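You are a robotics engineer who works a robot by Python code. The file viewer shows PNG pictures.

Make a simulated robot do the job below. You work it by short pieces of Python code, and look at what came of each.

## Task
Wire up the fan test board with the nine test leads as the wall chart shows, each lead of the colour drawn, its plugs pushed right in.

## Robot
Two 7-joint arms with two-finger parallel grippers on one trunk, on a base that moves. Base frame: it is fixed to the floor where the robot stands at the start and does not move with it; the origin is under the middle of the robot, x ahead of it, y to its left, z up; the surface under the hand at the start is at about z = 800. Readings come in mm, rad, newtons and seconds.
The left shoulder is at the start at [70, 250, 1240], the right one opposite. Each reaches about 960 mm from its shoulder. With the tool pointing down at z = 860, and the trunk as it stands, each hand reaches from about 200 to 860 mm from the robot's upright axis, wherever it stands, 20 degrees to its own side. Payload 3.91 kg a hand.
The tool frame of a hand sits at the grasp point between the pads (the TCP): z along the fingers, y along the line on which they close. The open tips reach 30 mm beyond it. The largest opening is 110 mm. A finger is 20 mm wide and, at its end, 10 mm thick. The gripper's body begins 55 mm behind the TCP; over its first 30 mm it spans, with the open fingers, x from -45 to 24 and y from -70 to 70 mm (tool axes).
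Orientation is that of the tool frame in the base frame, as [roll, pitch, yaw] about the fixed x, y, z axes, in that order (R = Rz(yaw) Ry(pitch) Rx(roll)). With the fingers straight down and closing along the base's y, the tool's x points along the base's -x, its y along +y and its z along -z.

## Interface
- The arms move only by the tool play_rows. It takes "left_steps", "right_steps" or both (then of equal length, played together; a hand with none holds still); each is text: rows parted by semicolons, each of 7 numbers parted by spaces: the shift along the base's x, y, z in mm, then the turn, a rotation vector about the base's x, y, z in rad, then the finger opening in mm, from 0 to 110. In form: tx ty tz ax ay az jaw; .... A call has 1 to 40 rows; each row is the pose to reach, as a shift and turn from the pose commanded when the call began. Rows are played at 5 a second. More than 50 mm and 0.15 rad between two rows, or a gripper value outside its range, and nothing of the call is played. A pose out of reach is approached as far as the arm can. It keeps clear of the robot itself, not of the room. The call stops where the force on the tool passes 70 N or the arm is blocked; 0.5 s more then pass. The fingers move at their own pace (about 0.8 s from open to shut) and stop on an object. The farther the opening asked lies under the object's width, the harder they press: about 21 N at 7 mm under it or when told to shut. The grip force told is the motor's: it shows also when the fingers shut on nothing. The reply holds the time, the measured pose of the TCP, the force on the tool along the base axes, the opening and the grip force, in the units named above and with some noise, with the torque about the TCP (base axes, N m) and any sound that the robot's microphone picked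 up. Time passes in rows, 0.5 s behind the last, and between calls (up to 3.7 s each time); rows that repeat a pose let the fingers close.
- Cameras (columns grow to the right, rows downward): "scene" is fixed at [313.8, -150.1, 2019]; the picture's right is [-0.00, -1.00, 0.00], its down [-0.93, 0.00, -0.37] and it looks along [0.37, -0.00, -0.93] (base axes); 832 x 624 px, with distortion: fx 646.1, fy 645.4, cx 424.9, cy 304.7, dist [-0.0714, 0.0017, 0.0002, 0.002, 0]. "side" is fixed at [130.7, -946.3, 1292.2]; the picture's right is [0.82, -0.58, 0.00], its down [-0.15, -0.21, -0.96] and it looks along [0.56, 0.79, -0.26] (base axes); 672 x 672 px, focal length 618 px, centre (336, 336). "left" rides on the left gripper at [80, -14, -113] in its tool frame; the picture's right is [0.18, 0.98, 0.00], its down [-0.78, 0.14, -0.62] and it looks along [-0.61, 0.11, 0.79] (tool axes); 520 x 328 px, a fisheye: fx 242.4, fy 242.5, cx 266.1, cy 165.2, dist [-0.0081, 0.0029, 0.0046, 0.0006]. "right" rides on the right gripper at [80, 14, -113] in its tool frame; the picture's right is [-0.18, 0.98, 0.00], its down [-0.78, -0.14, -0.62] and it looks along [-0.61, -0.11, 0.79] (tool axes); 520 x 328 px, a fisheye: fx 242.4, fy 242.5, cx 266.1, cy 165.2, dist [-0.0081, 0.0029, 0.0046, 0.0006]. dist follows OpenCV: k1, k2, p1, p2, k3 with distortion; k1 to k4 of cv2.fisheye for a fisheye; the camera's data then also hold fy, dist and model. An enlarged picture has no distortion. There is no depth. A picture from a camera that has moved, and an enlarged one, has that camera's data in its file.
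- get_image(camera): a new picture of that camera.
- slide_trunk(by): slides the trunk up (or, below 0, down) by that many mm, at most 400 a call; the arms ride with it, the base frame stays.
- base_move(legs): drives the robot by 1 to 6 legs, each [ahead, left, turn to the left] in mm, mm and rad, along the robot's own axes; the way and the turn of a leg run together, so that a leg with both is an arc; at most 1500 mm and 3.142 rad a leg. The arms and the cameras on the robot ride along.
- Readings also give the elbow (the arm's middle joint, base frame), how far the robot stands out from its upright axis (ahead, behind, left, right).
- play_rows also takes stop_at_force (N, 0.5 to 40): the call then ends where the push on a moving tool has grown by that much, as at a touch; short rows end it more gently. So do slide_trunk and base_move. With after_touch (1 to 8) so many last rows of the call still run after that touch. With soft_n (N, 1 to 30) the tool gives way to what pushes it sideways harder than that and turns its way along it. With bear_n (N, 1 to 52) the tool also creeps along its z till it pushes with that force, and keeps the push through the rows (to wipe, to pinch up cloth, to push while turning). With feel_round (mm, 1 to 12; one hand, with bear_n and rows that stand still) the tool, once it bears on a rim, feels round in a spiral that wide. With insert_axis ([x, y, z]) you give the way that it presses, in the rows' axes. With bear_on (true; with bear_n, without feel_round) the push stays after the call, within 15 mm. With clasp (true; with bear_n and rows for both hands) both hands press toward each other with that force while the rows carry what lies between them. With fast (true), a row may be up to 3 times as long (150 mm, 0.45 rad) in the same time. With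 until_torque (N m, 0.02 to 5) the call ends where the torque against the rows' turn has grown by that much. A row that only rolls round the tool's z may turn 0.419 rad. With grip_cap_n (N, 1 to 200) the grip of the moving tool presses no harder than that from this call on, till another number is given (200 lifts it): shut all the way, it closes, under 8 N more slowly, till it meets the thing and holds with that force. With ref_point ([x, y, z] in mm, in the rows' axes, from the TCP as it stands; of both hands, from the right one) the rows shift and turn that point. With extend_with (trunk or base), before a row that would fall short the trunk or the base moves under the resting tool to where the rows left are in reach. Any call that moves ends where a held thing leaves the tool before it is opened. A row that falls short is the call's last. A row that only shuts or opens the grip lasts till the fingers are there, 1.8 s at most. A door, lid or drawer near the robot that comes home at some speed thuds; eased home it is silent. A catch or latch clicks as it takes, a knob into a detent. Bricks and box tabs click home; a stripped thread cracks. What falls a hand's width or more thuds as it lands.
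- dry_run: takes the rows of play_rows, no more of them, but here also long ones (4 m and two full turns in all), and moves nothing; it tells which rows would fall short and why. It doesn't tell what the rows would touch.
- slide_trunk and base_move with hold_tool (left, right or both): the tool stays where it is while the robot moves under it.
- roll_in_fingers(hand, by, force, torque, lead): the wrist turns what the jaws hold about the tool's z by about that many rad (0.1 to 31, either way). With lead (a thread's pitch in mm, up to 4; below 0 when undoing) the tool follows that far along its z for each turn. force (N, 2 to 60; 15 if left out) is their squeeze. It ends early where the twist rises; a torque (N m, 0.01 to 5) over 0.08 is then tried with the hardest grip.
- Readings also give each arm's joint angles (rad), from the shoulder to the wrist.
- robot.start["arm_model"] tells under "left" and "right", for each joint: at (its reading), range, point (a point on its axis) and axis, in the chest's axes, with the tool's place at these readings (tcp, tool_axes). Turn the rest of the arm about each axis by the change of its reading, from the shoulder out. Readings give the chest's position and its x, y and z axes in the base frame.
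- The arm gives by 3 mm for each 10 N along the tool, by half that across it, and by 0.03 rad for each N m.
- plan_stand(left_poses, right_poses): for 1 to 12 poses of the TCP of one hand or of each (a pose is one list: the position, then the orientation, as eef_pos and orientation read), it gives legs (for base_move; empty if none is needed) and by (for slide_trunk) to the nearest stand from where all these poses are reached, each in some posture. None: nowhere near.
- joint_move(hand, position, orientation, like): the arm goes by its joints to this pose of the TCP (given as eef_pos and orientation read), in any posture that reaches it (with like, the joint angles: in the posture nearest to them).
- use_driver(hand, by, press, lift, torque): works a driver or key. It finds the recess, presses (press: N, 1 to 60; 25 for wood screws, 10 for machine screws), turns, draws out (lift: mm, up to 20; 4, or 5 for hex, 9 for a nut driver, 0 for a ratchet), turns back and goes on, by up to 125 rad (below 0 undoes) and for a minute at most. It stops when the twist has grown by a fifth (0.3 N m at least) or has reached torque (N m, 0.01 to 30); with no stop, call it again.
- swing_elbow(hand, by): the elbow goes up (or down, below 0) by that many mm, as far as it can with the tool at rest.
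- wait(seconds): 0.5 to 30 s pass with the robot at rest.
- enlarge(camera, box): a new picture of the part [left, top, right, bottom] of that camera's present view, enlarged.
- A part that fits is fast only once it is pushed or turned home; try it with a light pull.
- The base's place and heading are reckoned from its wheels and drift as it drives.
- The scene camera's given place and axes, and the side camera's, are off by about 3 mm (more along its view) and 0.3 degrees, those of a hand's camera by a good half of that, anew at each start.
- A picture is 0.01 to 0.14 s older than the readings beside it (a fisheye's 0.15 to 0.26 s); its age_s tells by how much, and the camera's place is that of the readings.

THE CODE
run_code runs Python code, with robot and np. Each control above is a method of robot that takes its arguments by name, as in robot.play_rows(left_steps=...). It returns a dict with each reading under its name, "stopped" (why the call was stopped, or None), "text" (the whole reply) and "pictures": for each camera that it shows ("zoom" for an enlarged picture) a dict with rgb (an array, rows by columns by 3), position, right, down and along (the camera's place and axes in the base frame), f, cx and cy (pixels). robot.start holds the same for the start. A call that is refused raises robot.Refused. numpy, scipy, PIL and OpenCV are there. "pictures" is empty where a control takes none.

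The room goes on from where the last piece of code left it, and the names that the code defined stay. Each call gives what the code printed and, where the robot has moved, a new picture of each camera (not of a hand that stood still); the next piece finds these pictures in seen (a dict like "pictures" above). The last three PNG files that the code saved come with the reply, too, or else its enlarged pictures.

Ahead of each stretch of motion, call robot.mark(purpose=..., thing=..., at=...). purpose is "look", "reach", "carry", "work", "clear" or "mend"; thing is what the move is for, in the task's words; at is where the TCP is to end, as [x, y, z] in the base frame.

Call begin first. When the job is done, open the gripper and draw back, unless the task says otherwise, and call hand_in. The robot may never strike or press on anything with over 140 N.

Request:
begin()

```text
The code runs in /workdir/runs/start0.
time: 0.0
left_eef_pos: [487.8, 110.4, 1256.5]
left_orientation: [-3.141, 0.0, -3.141]
left_force: [0.1, -0.2, 0.0]
left_moment: [-0.01, 0.0, 0.01]
left_width: 110.1
left_grasp_force: 0.0
left_joint angles: [1.712, 0.55, -1.169, 1.894, -1.29, 1.974, -1.714]
left_elbow: [416.4, 443.4, 1295.5]
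right_eef_pos: [449.2, -221.2, 1209.8]
right_orientation: [-3.141, -0.001, -3.141]
right_force: [0.6, -0.2, 0.4]
right_moment: [0.02, 0.0, 0.01]
right_width: 110.4
right_grasp_force: 0.1
right_joint angles: [1.532, 0.853, -1.033, 2.131, -1.309, 2.011, -1.812]
right_elbow: [344.1, -538.4, 1239.8]
trunk travel left (down, up): [-675.0, 265.0]
robot x, y, heading: [-0.2, 0.6, -0.004]
stands out: [534.0, 290.0, 521.0, 621.0]
chest position: [3.2, -1.0, 1239.6]
chest axes: [[1.0, 0.0, -0.0038], [0.0, 1.0, 0.0005], [0.0038, -0.0005, 1.0]]
at 0 s; pictures: scene, right, left, side
```

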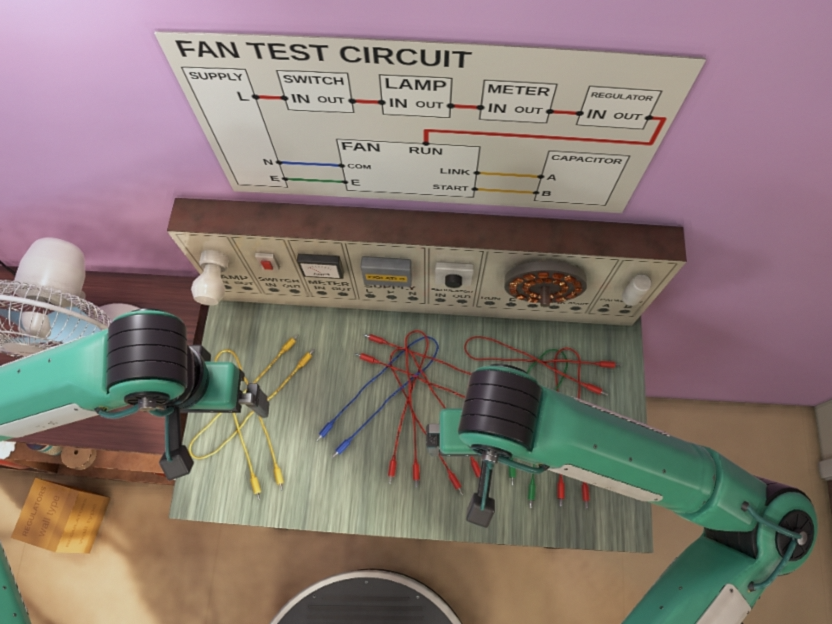

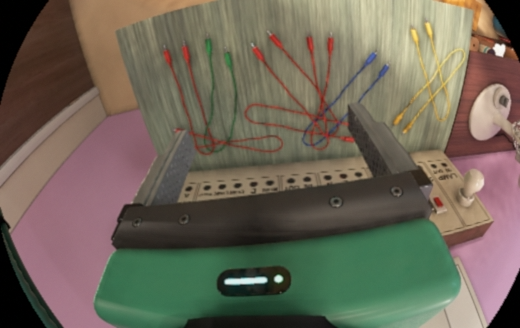

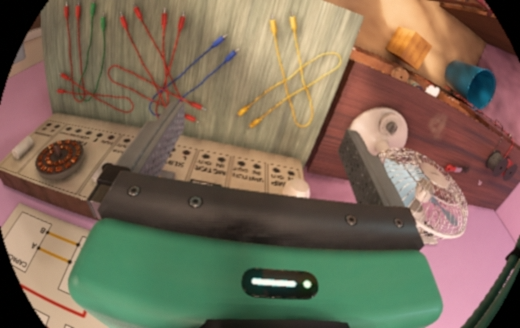

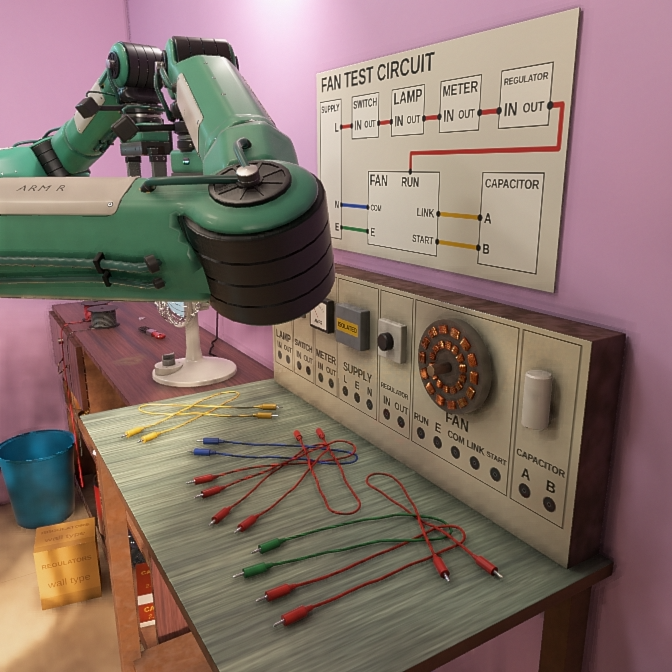

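```python
import json, os
from PIL import Image
print(robot.start.keys())
for k,v in robot.start['pictures'].items():
    print(k, {a:(b if a!='rgb' else b.shape) for a,b in v.items()})
print(robot.start['arm_model'])
r=robot.enlarge(camera='side', box=[260,300,620,560])
Image.fromarray(r['pictures']['zoom']['rgb']).save('a.png')
print({a:(b if a!='rgb' else b.shape) for a,b in r['pictures']['zoom'].items()})
r=robot.enlarge(camera='scene', box=[160,220,440,330])
Image.fromarray(r['pictures']['zoom']['rgb']).save('b.png')
r=robot.enlarge(camera='scene', box=[410,220,690,330])
Image.fromarray(r['pictures']['zoom']['rgb']).save('c.png')
```

```text
dict_keys(['stopped', 'text', 'time', 'left_eef_pos', 'left_orientation', 'left_force', 'left_moment', 'left_width', 'left_grasp_force', 'left_joint angles', 'left_elbow', 'right_eef_pos', 'right_orientation', 'right_force', 'right_moment', 'right_width', 'right_grasp_force', 'right_joint angles', 'right_elbow', 'trunk travel left (down, up)', 'robot x, y, heading', 'stands out', 'chest position', 'chest axes', 'pictures', 'arm_model'])
scene {'position': array([ 313.8, -150.1, 2019. ]), 'right': array([-0.0023, -1.    ,  0.    ]), 'down': array([-0.9274,  0.0021, -0.374 ]), 'along': array([ 3.740e-01, -9.000e-04, -9.274e-01]), 'f': 646.1, 'cx': 424.9, 'cy': 304.7, 'fy': 645.4, 'dist': array([-0.0714,  0.0017,  0.0002,  0.002 ,  0.    ]), 'model': 'radial', 'age_s': 0.017, 'rgb': (624, 832, 3)}
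right {'position': array([ 370.1, -206.5, 1322.9]), 'right': array([0.1786, 0.984 , 0.    ]), 'down': array([ 0.7762, -0.1409,  0.6144]), 'along': array([ 0.6046, -0.1096, -0.7889]), 'f': 242.4, 'cx': 266.1, 'cy': 165.2, 'fy': 242.5, 'dist': array([-0.0081,  0.0029,  0.0046,  0.0006]), 'model': 'fisheye', 'age_s': 0.251, 'rgb': (328, 520, 3)}
left {'position': array([ 409.6,   97. , 1368.4]), 'right': array([-1.781e-01,  9.840e-01,  6.000e-04]), 'down': array([0.7757, 0.14  , 0.6154]), 'along': array([ 0.6055,  0.1101, -0.7882]), 'f': 242.4, 'cx': 266.1, 'cy': 165.2, 'fy': 242.5, 'dist': array([-0.0081,  0.0029,  0.0046,  0.0006]), 'model': 'fisheye', 'age_s': 0.214, 'rgb': (328, 520, 3)}
side {'position': array([ 130.7, -946.3, 1292.2]), 'right': array([ 0.8178, -0.5755,  0.    ]), 'down': array([-0.1513, -0.215 , -0.9648]), 'along': array([ 0.5553,  0.7891, -0.2629]), 'f': 618.4, 'cx': 336.0, 'cy': 336.0, 'age_s': 0.046, 'rgb': (672, 672, 3)}
{'left': {'at': [1.71217, 0.54943, -1.16937, 1.89386, -1.2891, 1.97414, -1.71426], 'range': [[-1.15192, 2.96706], [-0.40143, 2.56563], [-2.56563, 2.56563], [0.03491, 2.51327], [-2.86234, 2.86234], [-2.00713, 2.00713], [-3.00197, 3.00197]], 'point': [[65.3, 175.0, 0.5], [65.3, 250.6, 0.5], [166.5, 313.2, 15.3], [411.2, 443.8, 58.9], [445.2, 340.9, 110.7], [477.8, 112.0, 209.8], [478.1, 112.0, 154.8]], 'axis': [[0.0, -1.0, 0.0005], [-0.1447, 0.0005, 0.9895], [-0.8439, -0.5222, -0.1232], [0.3351, -0.3337, -0.8811], [-0.1295, 0.91, -0.3938], [0.9896, 0.1436, 0.0065], [-0.0066, 0.0006, 1.0]], 'slides': [False, False, False, False, False, False, False], 'tcp': [479.0, 111.9, 19.8], 'tool_axes': [[-1.0, -0.0006, -0.0066], [-0.0006, 1.0, -0.0006], [0.0066, -0.0006, -1.0]]}, 'right': {'at': [1.5317, 0.85259, -1.03323, 2.13105, -1.30917, 2.0101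, -1.812], 'range': [[-1.15192, 2.96706], [-0.40143, 2.56563], [-2.56563, 2.56563], [0.03491, 2.51327], [-2.86234, 2.86234], [-2.00713, 2.00713], [-3.00197, 3.00197]], 'point': [[65.3, -173.8, 0.7], [65.3, -249.4, 0.7], [144.2, -339.8, -2.0], [341.6, -539.3, 1.3], [385.1, -442.0, 56.6], [438.8, -220.8, 163.8], [439.1, -220.8, 108.8]], 'axis': [[0.0, -1.0, 0.0005], [-0.0353, -0.0005, -0.9994], [0.6576, -0.753, -0.0229], [-0.3551, -0.3366, 0.8721], [0.2134, 0.8791, 0.4261], [-0.971, 0.2389, -0.0066], [0.0066, -0.0006, -1.0]], 'slides': [False, False, False, False, False, False, False], 'tcp': [440.0, -220.9, -26.2], 'tool_axes': [[-1.0, 0.0001, -0.0066], [0.0001, 1.0, -0.0006], [0.0066, -0.0006, -1.0]]}}
{'position': array([ 130.7, -946.3, 1292.2]), 'right': array([ 0.8178, -0.5755,  0.    ]), 'down': array([-0.1513, -0.215 , -0.9648]), 'along': array([ 0.5553,  0.7891, -0.2629]), 'f': 1154.4, 'cx': 141.9, 'cy': 160.5, 'age_s': 0.046, 'rgb': (672, 672, 3)}
at 0 s; pictures: a.png, b.png, c.png
```

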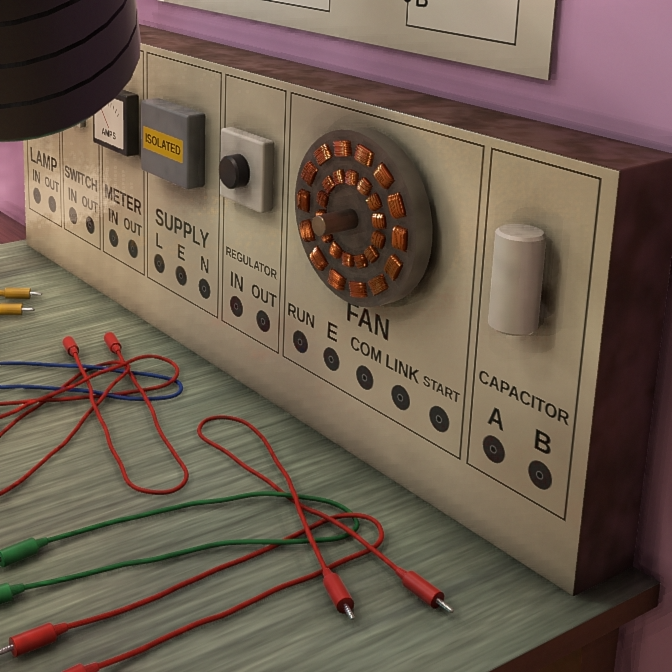

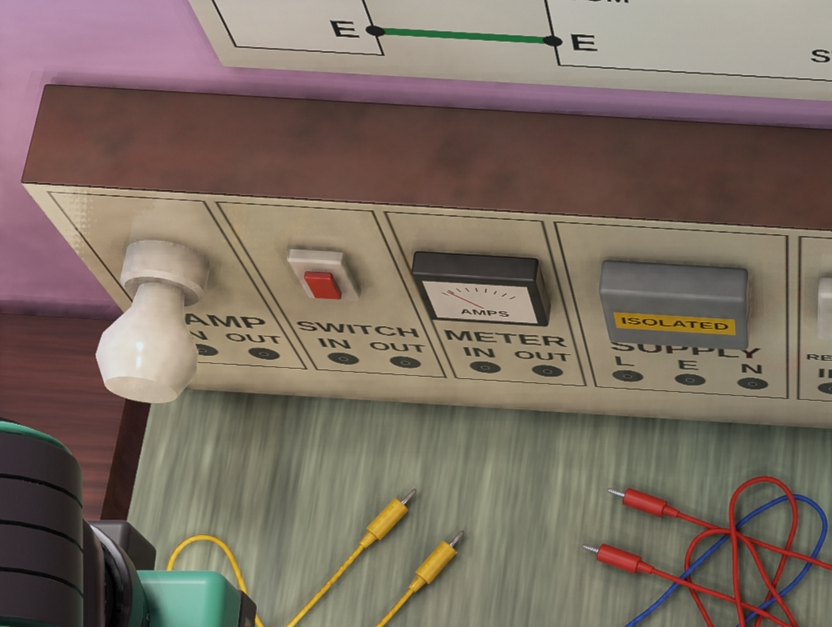

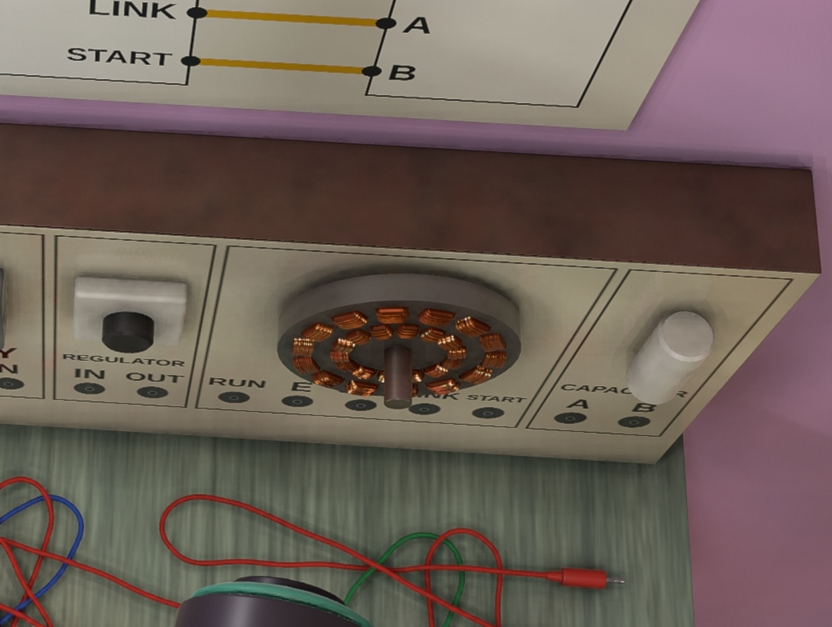

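```python
def save(r,name,cam='zoom'):
    Image.fromarray(r['pictures'][cam]['rgb']).save(name)
Z={}
def zoom(cam,box,name):
    r=robot.enlarge(camera=cam, box=list(box))
    p=r['pictures']['zoom']; Z[name]=p
    Image.fromarray(p['rgb']).save(name+'.png')
    return p
zoom('scene',[150,20,710,230],'chart')
zoom('side',[100,370,540,660],'leads_side')
zoom('scene',[170,300,660,560],'leads_scene')
```

```text
at 0 s; pictures: chart.png, leads_side.png, leads_scene.png
```

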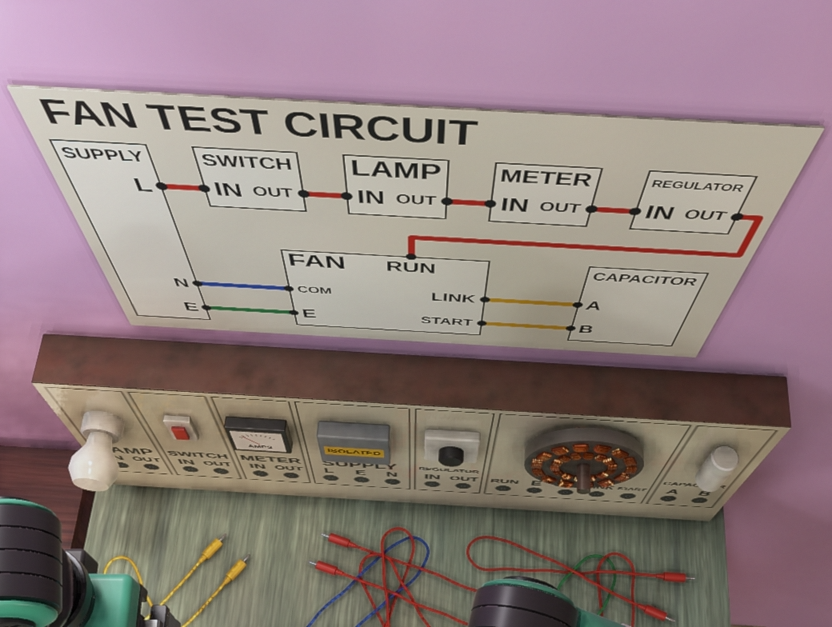

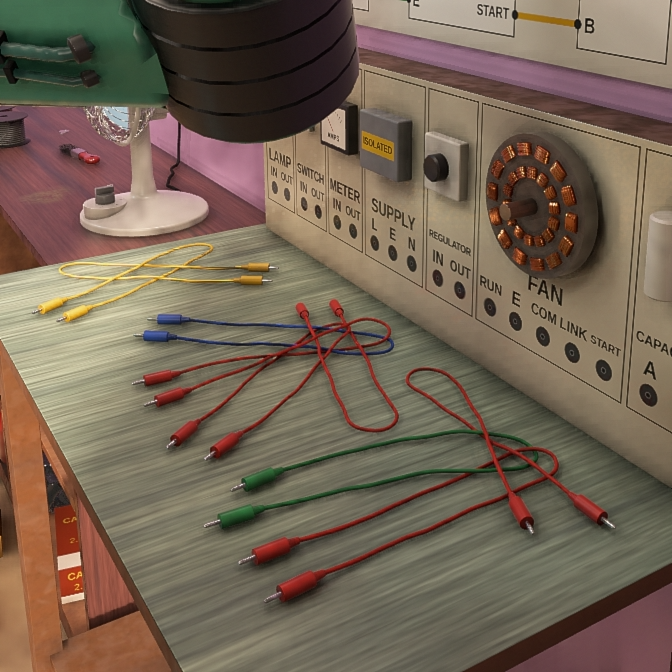

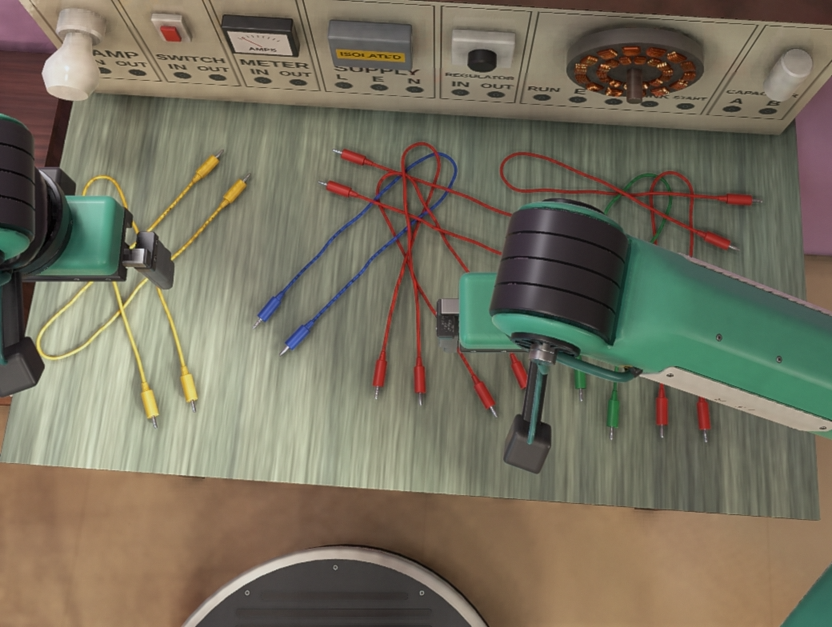

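```python
import cv2
from scipy.spatial.transform import Rotation as Rot
def ray(p,u,v):
    f=p['f']; fy=p.get('fy',f)
    if 'dist' in p and p.get('model')=='fisheye':
        K=np.array([[f,0,p['cx']],[0,fy,p['cy']],[0,0,1.]])
        xy=cv2.fisheye.undistortPoints(np.array([[[u,v]]],float),K,np.array(p['dist'],float).reshape(4,1))[0,0]
    elif 'dist' in p:
        K=np.array([[f,0,p['cx']],[0,fy,p['cy']],[0,0,1.]])
        xy=cv2.undistortPoints(np.array([[[u,v]]],float),K,np.array(p['dist'],float))[0,0]
    else:
        xy=[(u-p['cx'])/f,(v-p['cy'])/fy]
    d=xy[0]*np.array(p['right'])+xy[1]*np.array(p['down'])+np.array(p['along'])
    return np.array(p['position'],float), d/np.linalg.norm(d)
def proj(p,X):
    X=np.atleast_2d(np.array(X,float))-np.array(p['position'])
    R=np.array([p['right'],p['down'],p['along']],float)
    c=X@np.linalg.inv(R)
    f=p['f']; fy=p.get('fy',f)
    K=np.array([[f,0,p['cx']],[0,fy,p['cy']],[0,0,1.]])
    if 'dist' in p and p.get('model')=='fisheye':
        uv=cv2.fisheye.projectPoints(c.reshape(-1,1,3),np.zeros(3),np.zeros(3),K,np.array(p['dist'],float).reshape(4,1))[0].reshape(-1,2)
    elif 'dist' in p:
        uv=cv2.projectPoints(c.reshape(-1,1,3),np.zeros(3),np.zeros(3),K,np.array(p['dist'],float))[0].reshape(-1,2)
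    else:
        uv=np.c_[c[:,0]/c[:,2]*f+p['cx'],c[:,1]/c[:,2]*fy+p['cy']]
    return uv if len(uv)>1 else uv[0]
def tri(*rays):
    A=np.zeros((3,3));b=np.zeros(3)
    for o,d in rays:
        M=np.eye(3)-np.outer(d,d);A+=M;b+=M@o
    X=np.linalg.solve(A,b)
    return X,[float(np.linalg.norm(np.cross(X-o,d))) for o,d in rays]
def onz(p,u,v,z):
    o,d=ray(p,u,v); return o+d*(z-o[2])/d[2]
def onplane(p,u,v,P,n):
    o,d=ray(p,u,v); return o+d*np.dot(P-o,n)/np.dot(d,n)
np.set_printoptions(precision=2,suppress=True,linewidth=170)
zoom('side',[265,325,377,437],'s1')
zoom('side',[370,380,482,492],'s2')
zoom('side',[460,420,572,532],'s3')
```

```text
at 0 s; pictures: s1.png, s2.png, s3.png
```

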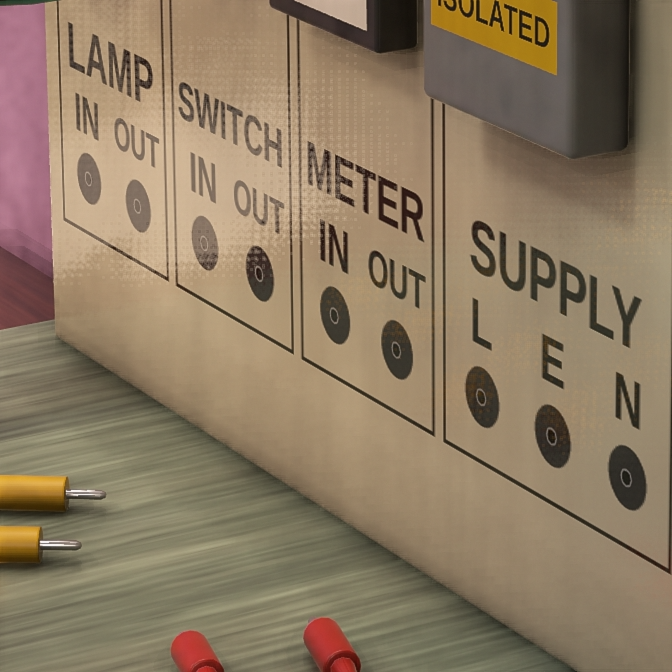

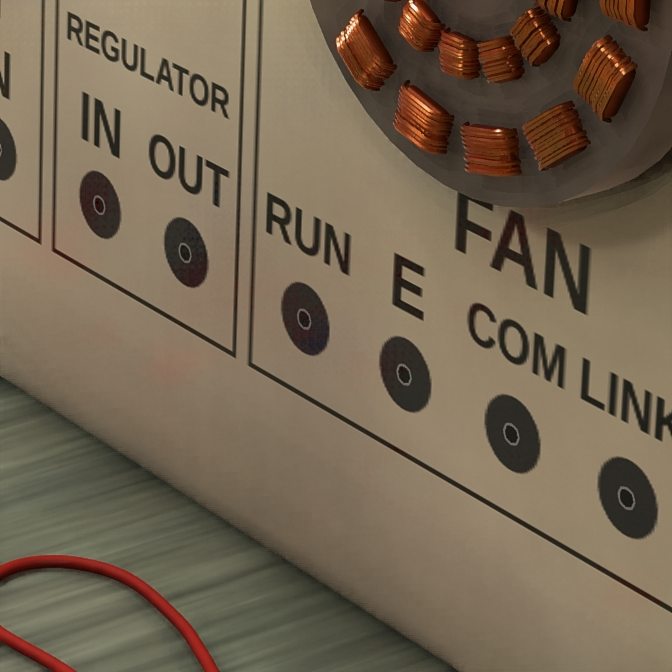

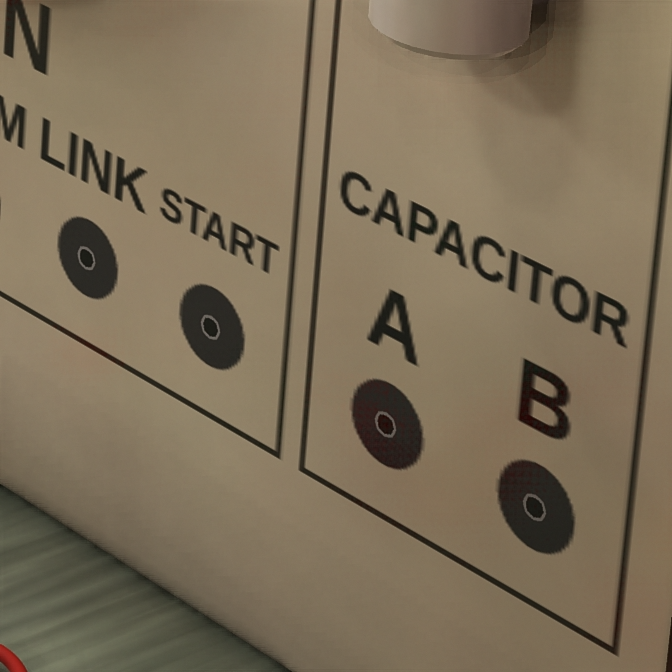

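```python
zoom('scene',[210,240,360,340],'c1')
zoom('scene',[350,245,500,345],'c2')
zoom('scene',[490,255,640,355],'c3')
```

```text
at 0 s; pictures: c1.png, c2.png, c3.png
```

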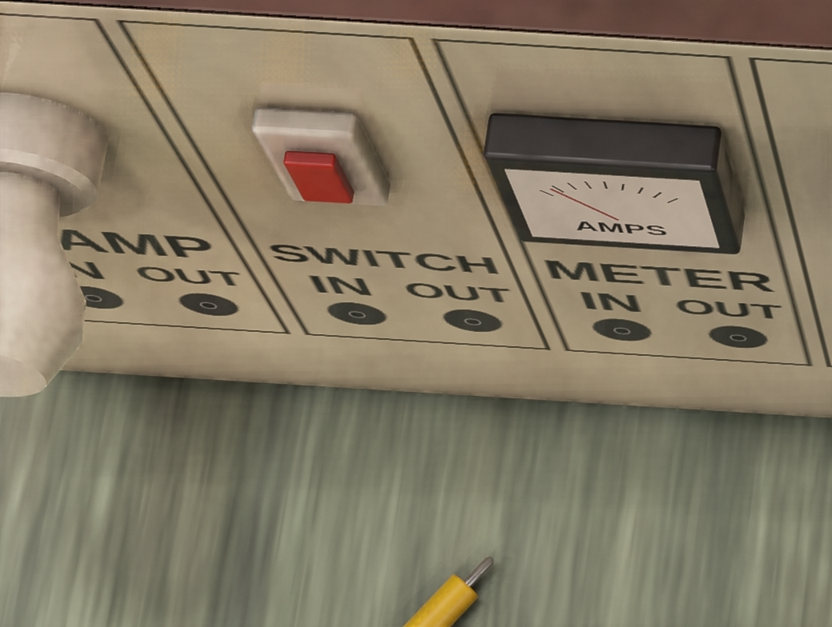

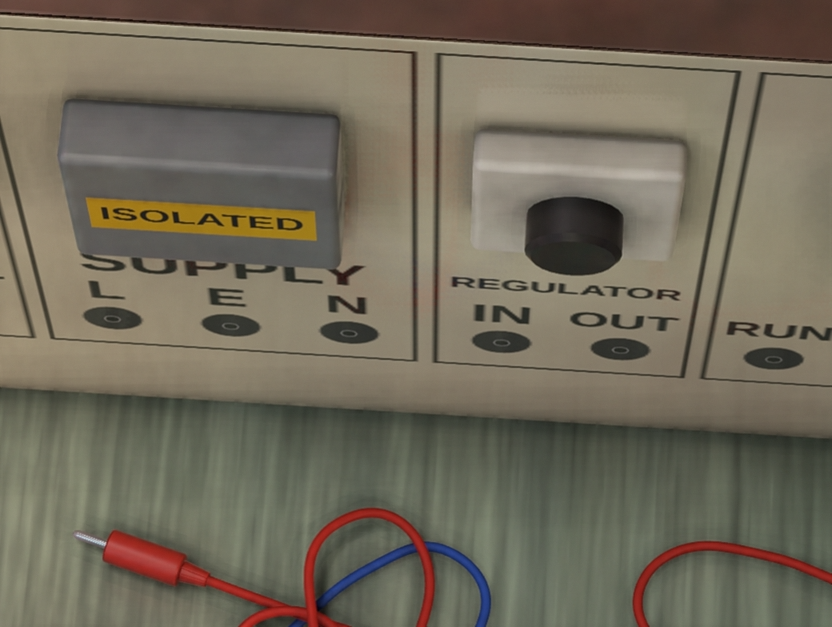

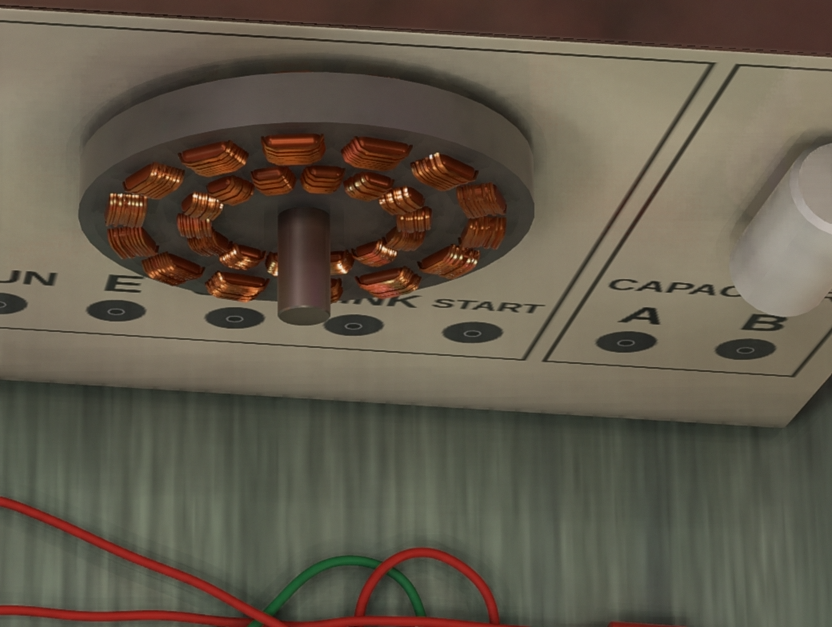

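```python
names=['LAMP_IN','LAMP_OUT','SW_IN','SW_OUT','MET_IN','MET_OUT','L','E','N','REG_IN','REG_OUT','RUN','FE','COM','LINK','START','A','B']
sd=[('s1',88.5,178),('s1',137.5,205.5),('s1',204,242.5),('s1',259,273),('s1',334,315),('s1',396,349.5),('s1',481,397),('s1',551.5,436),('s1',626.5,477.5),('s2',99,204.5),('s2',185,252),('s2',304,318.5),('s2',404,374.5),('s2',511.5,434),('s2',626.5,497.5),('s3',210.5,327),('s3',385.5,424),('s3',534.5,506.5)]
sc=[('c1',94,298),('c1',208.5,305),('c1',357,314),('c1',472.5,321),('c1',622,330),('c1',738,337),('c2',112.5,318.5),('c2',231,326),('c2',349,333),('c2',501.5,342),('c2',620.5,349.5),('c2',773.5,358.5),('c3',116,311.5),('c3',234.5,319),('c3',353,326),('c3',472,333),('c3',626,342.5),('c3',745.5,350)]
S0={}
for n,a,b in zip(names,sd,sc):
    X,e=tri(ray(Z[a[0]],a[1],a[2]),ray(Z[b[0]],b[1],b[2]))
    S0[n]=X; print(n,X,np.round(e,1))
P=np.array([S0[n] for n in names])
print(np.linalg.norm(np.diff(P,axis=0),axis=1))
print(np.polyfit(P[:,1],P[:,0],1),np.polyfit(P[:,1],P[:,2],1))
```

```text
LAMP_IN [807.82 234.41 879.56] [3.2 3.2]
LAMP_OUT [805.22 193.89 879.41] [3.1 3.1]
SW_IN [801.66 141.38 879.53] [3. 3.]
SW_OUT [798.98 100.61 879.57] [2.9 2.9]
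MET_IN [795.48  47.98 879.56] [2.9 2.9]
MET_OUT [792.8    7.21 879.57] [2.8 2.8]
L [789.18 -45.44 879.57] [2.6 2.6]
E [786.34 -86.4  879.72] [2.5 2.5]
N [ 783.77 -127.11  879.68] [2.4 2.4]
REG_IN [ 780.27 -179.55  879.81] [2.4 2.4]
REG_OUT [ 777.45 -220.44  879.97] [2.3 2.3]
RUN [ 774.06 -272.88  879.9 ] [2.3 2.3]
FE [ 771.08 -313.87  879.93] [2.1 2.1]
COM [ 768.32 -354.71  880.  ] [2. 2.]
LINK [ 765.62 -395.41  880.15] [1.9 1.9]
START [ 762.94 -436.21  880.11] [1.9 1.9]
A [ 759.28 -488.87  880.36] [1.9 1.9]
B [ 756.43 -529.66  880.56] [1.8 1.8]
[40.6  52.64 40.86 52.74 40.87 52.77 41.06 40.79 52.56 40.99 52.54 41.1  40.93 40.79 40.89 52.79 40.89]
[  0.07 792.22] [ -0.   879.64]
at 0 s; pictures: none, as the robot has not moved
```

```python
zoom('side',[235,525,347,637],'p1')
zoom('side',[180,430,292,542],'p2')
zoom('side',[420,490,532,602],'p3')
```

```text
at 0 s; pictures: p1.png, p2.png, p3.png
```

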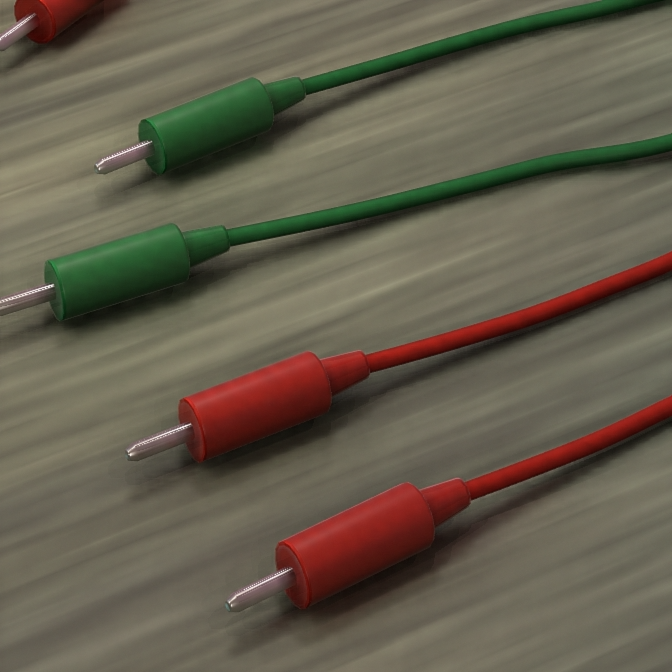

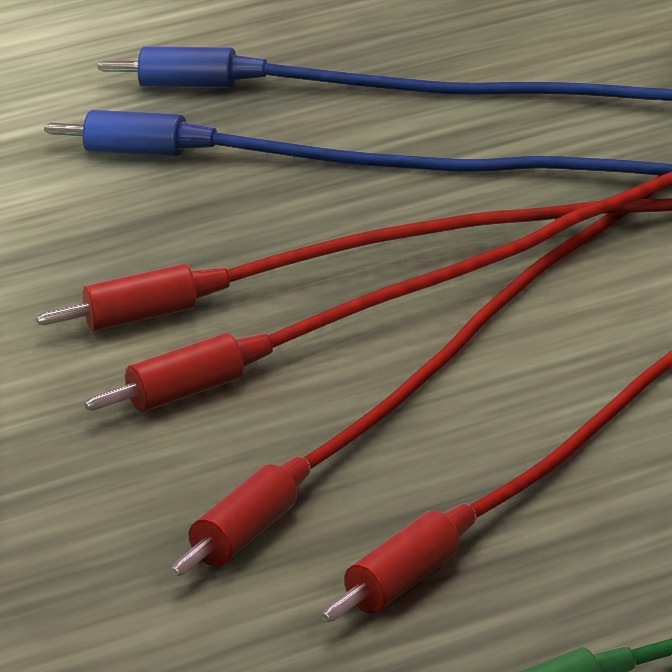

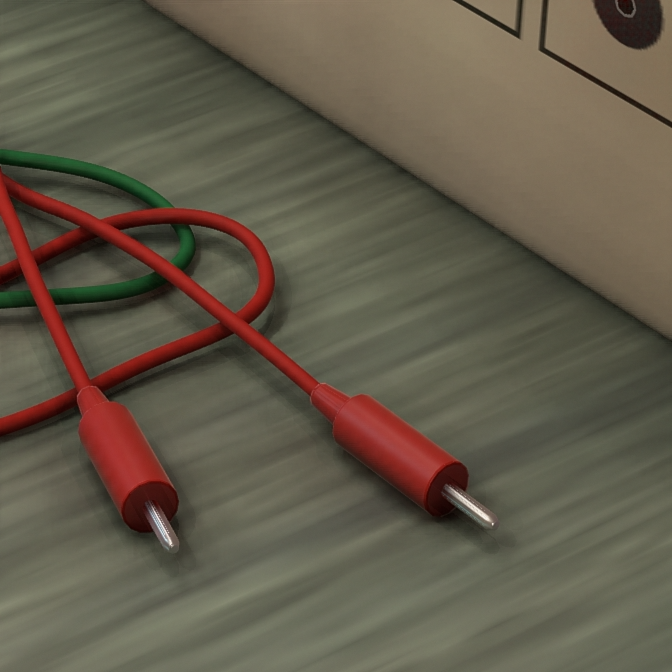

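```python
zoom('scene',[480,430,620,535],'q1')
zoom('scene',[310,400,470,520],'q2')
zoom('scene',[500,320,640,425],'q3')
```

```text
at 0 s; pictures: q1.png, q2.png, q3.png
```

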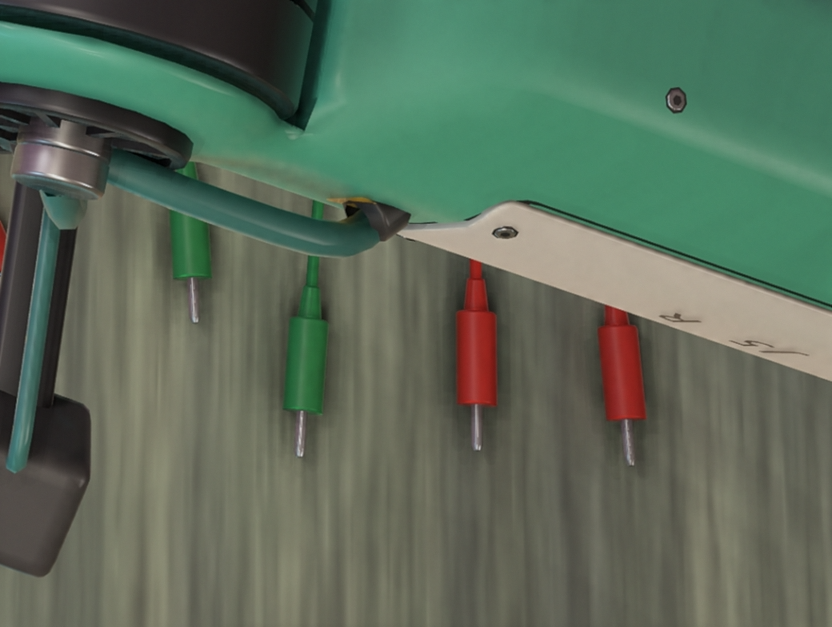

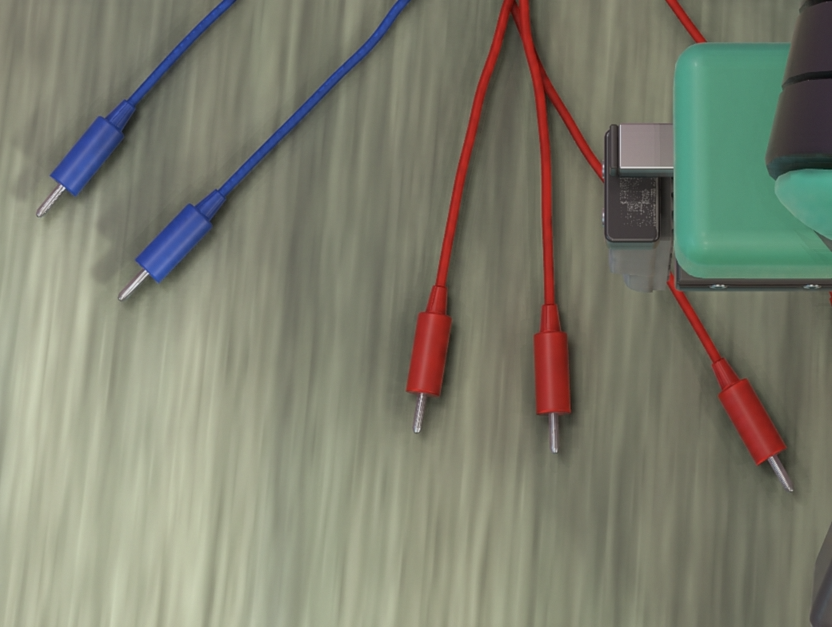

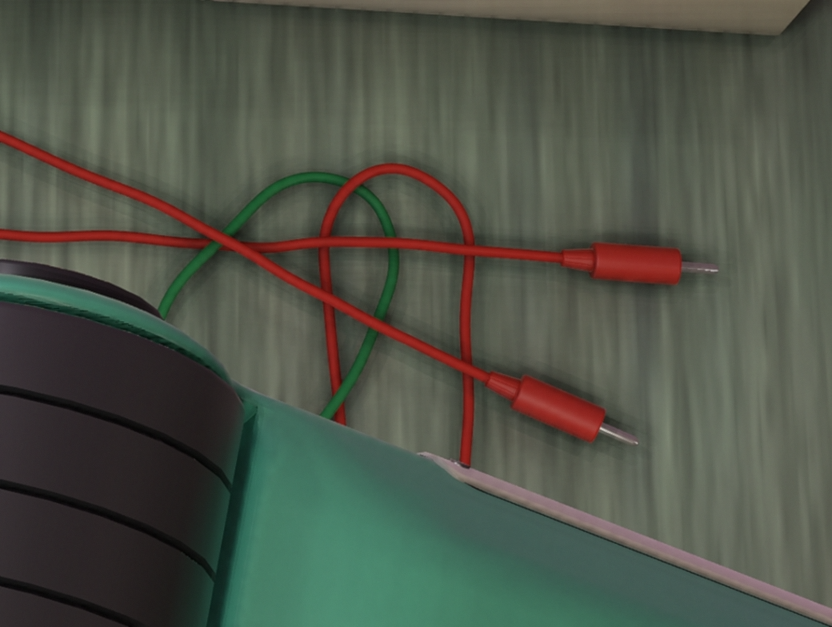

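```python
def T(a,b): 
    X,e=tri(ray(Z[a[0]],*a[1:]),ray(Z[b[0]],*b[1:])); return X,e
obs={
'g1 tip':(('p1',97,168),('q1',195.5,322)),
'g1 face':(('p1',151,146),('q1',193,278)),
'r1 tip':(('p1',128,455),('q1',477.5,450)),
'r1 face':(('p1',191,430),('q1',477,404)),
'r1 tail':(('p1',367,362),('q1',476,279)),
'r2 tip':(('p1',227,606),('q1',631,465)),
'r2 face':(('p1',292,574),('q1',627,419)),
'b1 tip':(('p2',98,66),('q2',38,216)),
'b1 face':(('p2',139,67),('q2',62,186)),
'b1 tail':(('p2',266,68),('q2',131,104)),
'b2 tip':(('p2',44,129),('q2',120,299)),
'b2 tail':(('p2',215,137),('q2',221,193)),
'ra tip':(('p2',38,320),('q2',417,432)),
'ra tail':(('p2',228,277),('q2',440,286)),
'rb tip':(('p2',86,406),('q2',555,453)),
'rb tail':(('p2',271,342),('q2',549,304)),
'rc tip':(('p2',174,573),('q2',792,491)),
'rc tail':(('p2',307,463),('q2',718,361)),
'rx tip':(('p3',496,525),('q3',718,269)),
'rx face':(('p3',447,489),('q3',681,267)),
'rx tail':(('p3',316,391),('q3',564,258)),
'ry tip':(('p3',175,550),('q3',638,443)),
'ry tail':(('p3',88,391),('q3',489,379)),
}
for k,(a,b) in obs.items():
    X,e=T(a,b); print(k,X,np.round(e,1))
print(onz(Z['q1'],457,360,807),onz(Z['q1'],496,360,807))
print(onz(Z['q1'],477,450,807),onz(Z['q1'],477,404,807),onz(Z['q1'],477,311,807),onz(Z['q1'],476,279,807))
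```

```text
g1 tip [ 445.27 -310.36  809.48] [1.5 1.5]
g1 face [ 458.59 -310.23  809.65] [1.5 1.5]
r1 tip [ 407.1  -395.53  809.18] [1.2 1.2]
r1 face [ 420.59 -396.39  809.33] [1.4 1.4]
r1 tail [ 458.58 -399.16  809.75] [1. 1.]
r2 tip [ 402.48 -442.38  809.47] [1.3 1.3]
r2 face [ 416.11 -442.39  809.79] [1.2 1.2]
b1 tip [523.89  53.3  808.82] [2.4 2.4]
b1 face [534.29  45.37 808.85] [2.8 2.8]
b1 tail [564.71  21.56 809.31] [2.3 2.3]
b2 tip [494.06  22.09 808.49] [2.5 2.5]
b2 tail [532.17 -12.83 809.09] [2.2 2.2]
ra tip [448.   -85.78 808.65] [1.9 1.9]
ra tail [499.   -93.11 808.82] [1.9 1.9]
rb tip [ 440.83 -134.74  808.62] [1.8 1.8]
rb tail [ 492.77 -132.46  809.01] [1.6 1.6]
rc tip [ 427.69 -218.21  808.72] [1.8 1.8]
rc tail [ 473.12 -193.05  809.54] [1. 1.]
rx tip [ 671.   -533.34  811.62] [1.6 1.6]
rx face [ 671.17 -520.71  812.58] [1.9 1.9]
rx tail [ 674.15 -482.25  812.72] [2.1 2.1]
ry tip [ 612.62 -500.88  810.95] [1.4 1.4]
ry tail [ 633.63 -454.03  812.63] [1.5 1.5]
[ 435.28 -392.21  807.  ] [ 435.25 -404.38  807.  ]
[ 408.4  -396.26  807.  ] [ 422.07 -397.38  807.  ] [ 450.09 -399.66  807.  ] [ 459.84 -400.15  807.  ]
at 0 s; pictures: none, as the robot has not moved
```

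```python
zoom('scene',[160,200,310,320],'l1')
zoom('side',[250,240,420,410],'l2')
zoom('side',[400,300,570,470],'l3')
```

```text
at 0 s; pictures: l1.png, l2.png, l3.png
```

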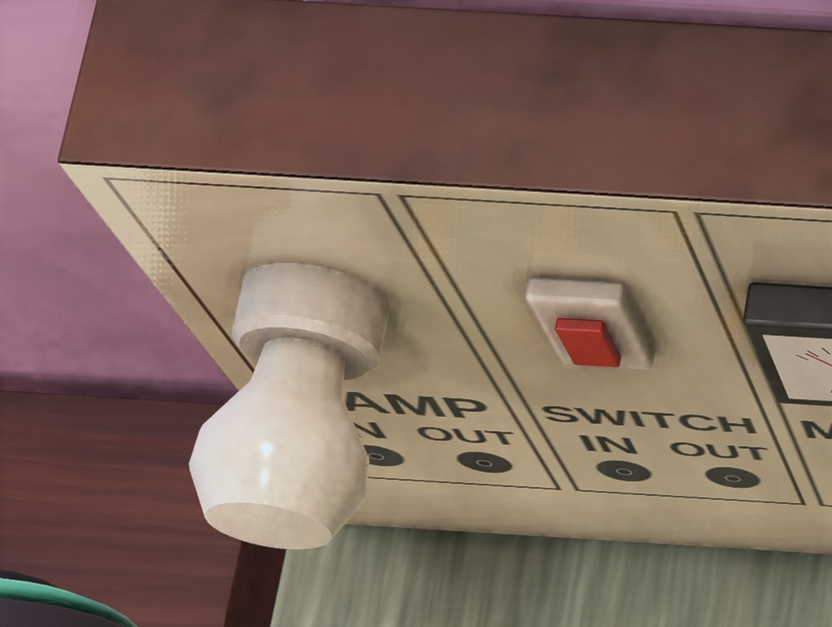

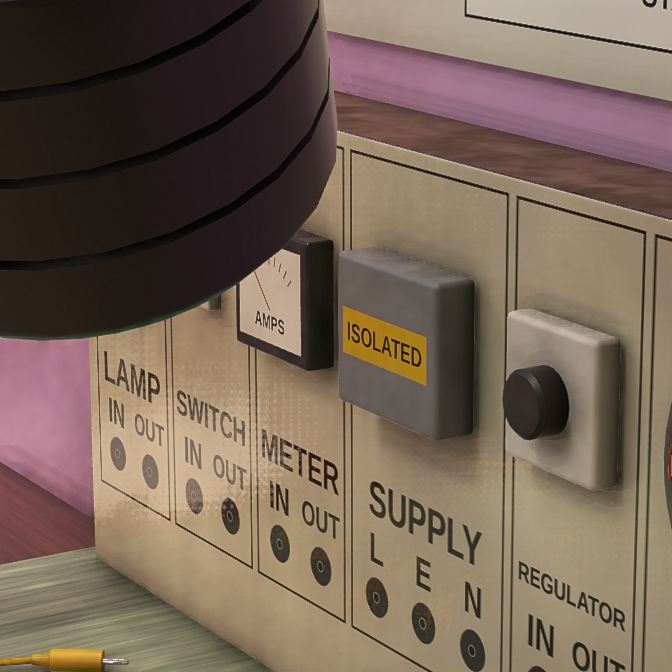

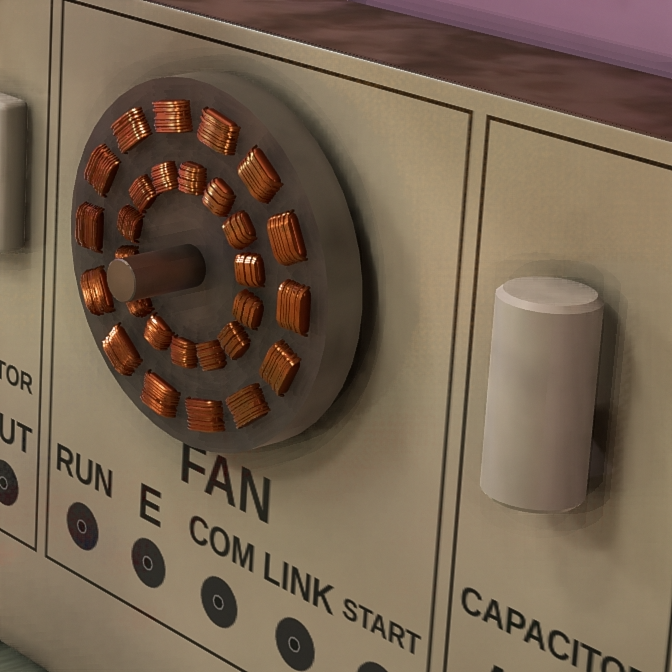

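```python
zoom('side',[70,20,240,190],'h1')
zoom('scene',[90,300,290,490],'h2')
zoom('right',[400,130,520,250],'h3')
```

```text
at 0 s; pictures: h1.png, h2.png, h3.png
```

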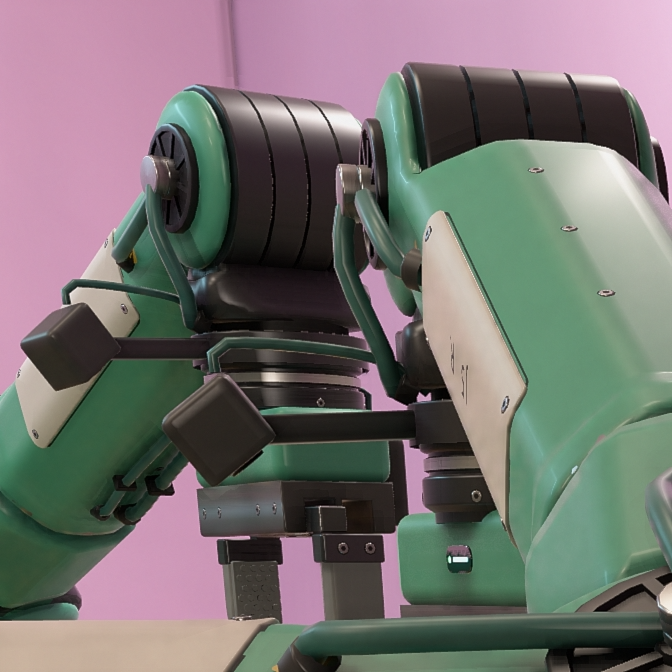

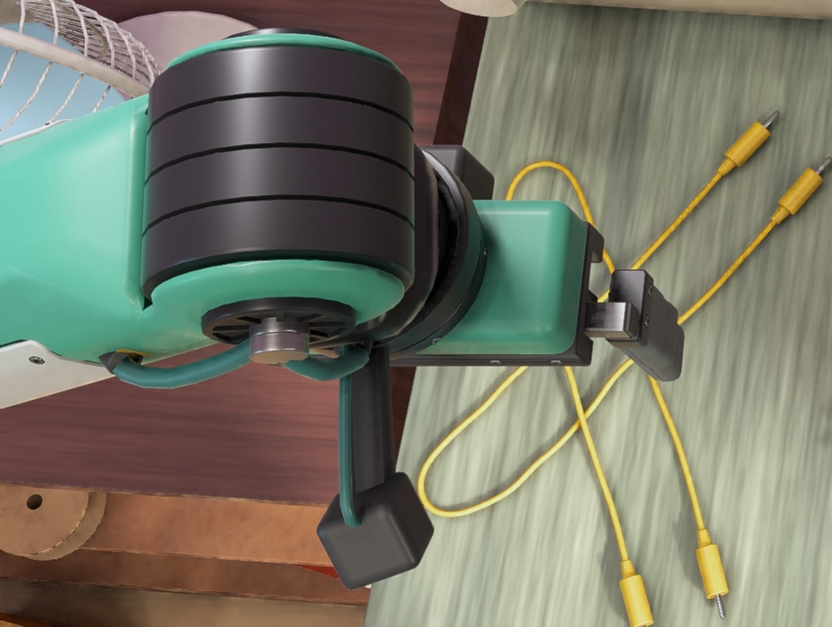

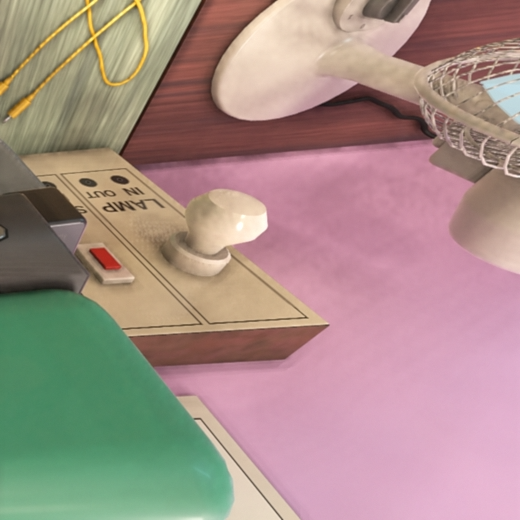

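```python
yawB=-0.0672
nB=np.array([np.cos(yawB),np.sin(yawB),0]); tB=np.array([-np.sin(yawB),np.cos(yawB),0])
O=S0['N'].copy()
def B(X): X=np.array(X)-O; return np.array([X@nB,X@tB,X[2]])
for n in names: print(n,B(S0[n]))
print('shaft end',B(T(('l3',121,280),('c3',304,315))[0]), T(('l3',121,280),('c3',304,315))[1])
print('supply front lower right',B(T(('l2',436,437),('c2',335,266))[0]))
print('supply front upper right',B(T(('l2',436,287),('c2',333,176))[0]))
print('knob',B(T(('l2',521,404),('c2',574,253))[0]))
print('meter lr',B(T(('l2',307,368),('c1',738,252))[0]))
print('cap top',B(T(('l3',549,291),('c.png'[:0]+'chart',725,457))[0]))
# lamp: axis plane at t of lamp centre
tl=(B(S0['LAMP_IN'])[1]+B(S0['LAMP_OUT'])[1])/2
for uv in [(268,525),(278,465),(300,350),(308,345),(318,300)]:
    print(uv,B(onplane(Z['l1'],*uv,O+tl*tB,tB)))
print('lamp end', B(T(('l1',268,525),('h3',255,212))[0]),T(('l1',268,525),('h3',255,212))[1])
print('lamp ctr', B(T(('l1',278,465),('h3',228,216))[0]),T(('l1',278,465),('h3',228,216))[1])
print('bulb width',B(onz(Z['l1'],190,465,1000)),B(onz(Z['l1'],367,470,1000)))
print('board top', B(onplane(Z['l1'],60,162,O,nB)), 'table',B(onplane(Z['s1'],56,337,O,nB)),B(onplane(Z['s3'],150,578,O,nB)))
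print('switch',B(onplane(Z['l1'],590,343,O-14*nB,nB)))
# left hand in tool coords
Lp=np.array(robot.start['left_eef_pos'])
def TL(X): d=X-Lp; return np.array([-d[0],d[1],-d[2]])
for nm,uv,zz in [('green top fr',(565,203),-105),('green top br',(565,352),-105),('rail',(590,362),-57),('rail2',(603,235),-57),('box',(462,146),-105),('box2',(494,180),-70),('finger tip',(672,380),30),('finger tip2',(683,328),30),('cam',(320,530),-125),('cam',(345,590),-125),('cam',(433,530),-115),('cam',(405,473),-135)]:
    print(nm,TL(onz(Z['h2'],*uv,Lp[2]-zz)))
Rp=np.array(robot.start['right_eef_pos'])
for uv in [(210,374),(163,420),(222,488),(275,437)]:
    X=onplane(Z['h1'],*uv,Rp+np.array([0,14,0]),np.array([0,1.,0]))-Rp; print('rcam',[-X[0],X[1],-X[2]])
```

```text
LAMP_IN [ -0.28 362.32  -0.11]
LAMP_OUT [ -0.16 321.72  -0.26]
SW_IN [ -0.18 269.08  -0.14]
SW_OUT [ -0.12 228.23  -0.11]
MET_IN [ -0.08 175.48  -0.11]
MET_OUT [ -0.01 134.62  -0.11]
L [-0.09 81.85 -0.11]
E [-0.18 40.79  0.04]
N [0. 0. 0.]
REG_IN [  0.02 -52.56   0.14]
REG_OUT [ -0.04 -93.55   0.29]
RUN [   0.1  -146.09    0.22]
FE [  -0.13 -187.19    0.25]
COM [  -0.14 -228.12    0.32]
LINK [  -0.1  -268.92    0.48]
START [  -0.03 -309.8     0.44]
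A [  -0.15 -362.59    0.69]
B [  -0.26 -403.48    0.88]
shaft end [ -54.53 -227.88  138.65] [2.074447218998452, 2.0744472189985164]
supply front lower right [-20.51   1.08 104.7 ]
supply front upper right [-21.46   0.37 173.12]
knob [-27.03 -72.79 139.02]
meter lr [-15.68 120.07 108.6 ]
cap top [ -15.74 -382.13  172.47]
(268, 525) [-80.61 342.02 137.98]
(278, 465) [-60.15 342.02 140.07]
(300, 350) [-19.22 342.02 141.77]
(308, 345) [-14.6  342.02 135.94]
(318, 300) [  2.41 342.02 135.41]
lamp end [-90.46 336.97 155.04] [3.6443490288666807, 3.6443490288665767]
lamp ctr [-61.69 347.53 132.54] [5.198412275386805, 5.198412275386988]
bulb width [-54.02 379.22 120.32] [-51.98 319.83 120.32]
board top [ -0.   393.31 230.04] table [  0.   402.88 -77.48] [   0.   -294.25  -74.15]
switch [-14.   243.99 149.57]
green top fr [ -24.83  -55.79 -105.  ]
green top br [  24.99  -61.26 -105.  ]
rail [ 17.62 -55.7  -57.  ]
rail2 [-27.59 -55.52 -57.  ]
box [ -44.72  -19.21 -105.  ]
box2 [-43.84 -19.16 -70.  ]
finger tip [  5.41 -62.79  30.  ]
finger tip2 [-14.95 -65.22  30.  ]
cam [  83.72    0.64 -125.  ]
cam [ 101.31   -9.53 -125.  ]
cam [  82.39  -29.9  -115.  ]
cam [  68.43  -26.38 -135.  ]
rcam [np.float64(90.71777934115795), np.float64(13.999999999999943), np.float64(-139.6703930416636)]
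rcam [np.float64(105.02291772353618), np.float64(13.999999999999943), np.float64(-126.76914045078729)]
rcam [np.float64(90.07147132040802), np.float64(13.999999999999943), np.float64(-108.74104686605097)]
rcam [np.float64(73.5259199422415), np.float64(13.999999999999943), np.float64(-123.20118324739633)]
at 0 s; pictures: none, as the robot has not moved
```

```python
zoom('scene',[350,320,490,425],'m1')
zoom('side',[275,425,375,525],'m2')
zoom('side',[380,480,480,580],'m3')
```

```text
at 0 s; pictures: m1.png, m2.png, m3.png
```

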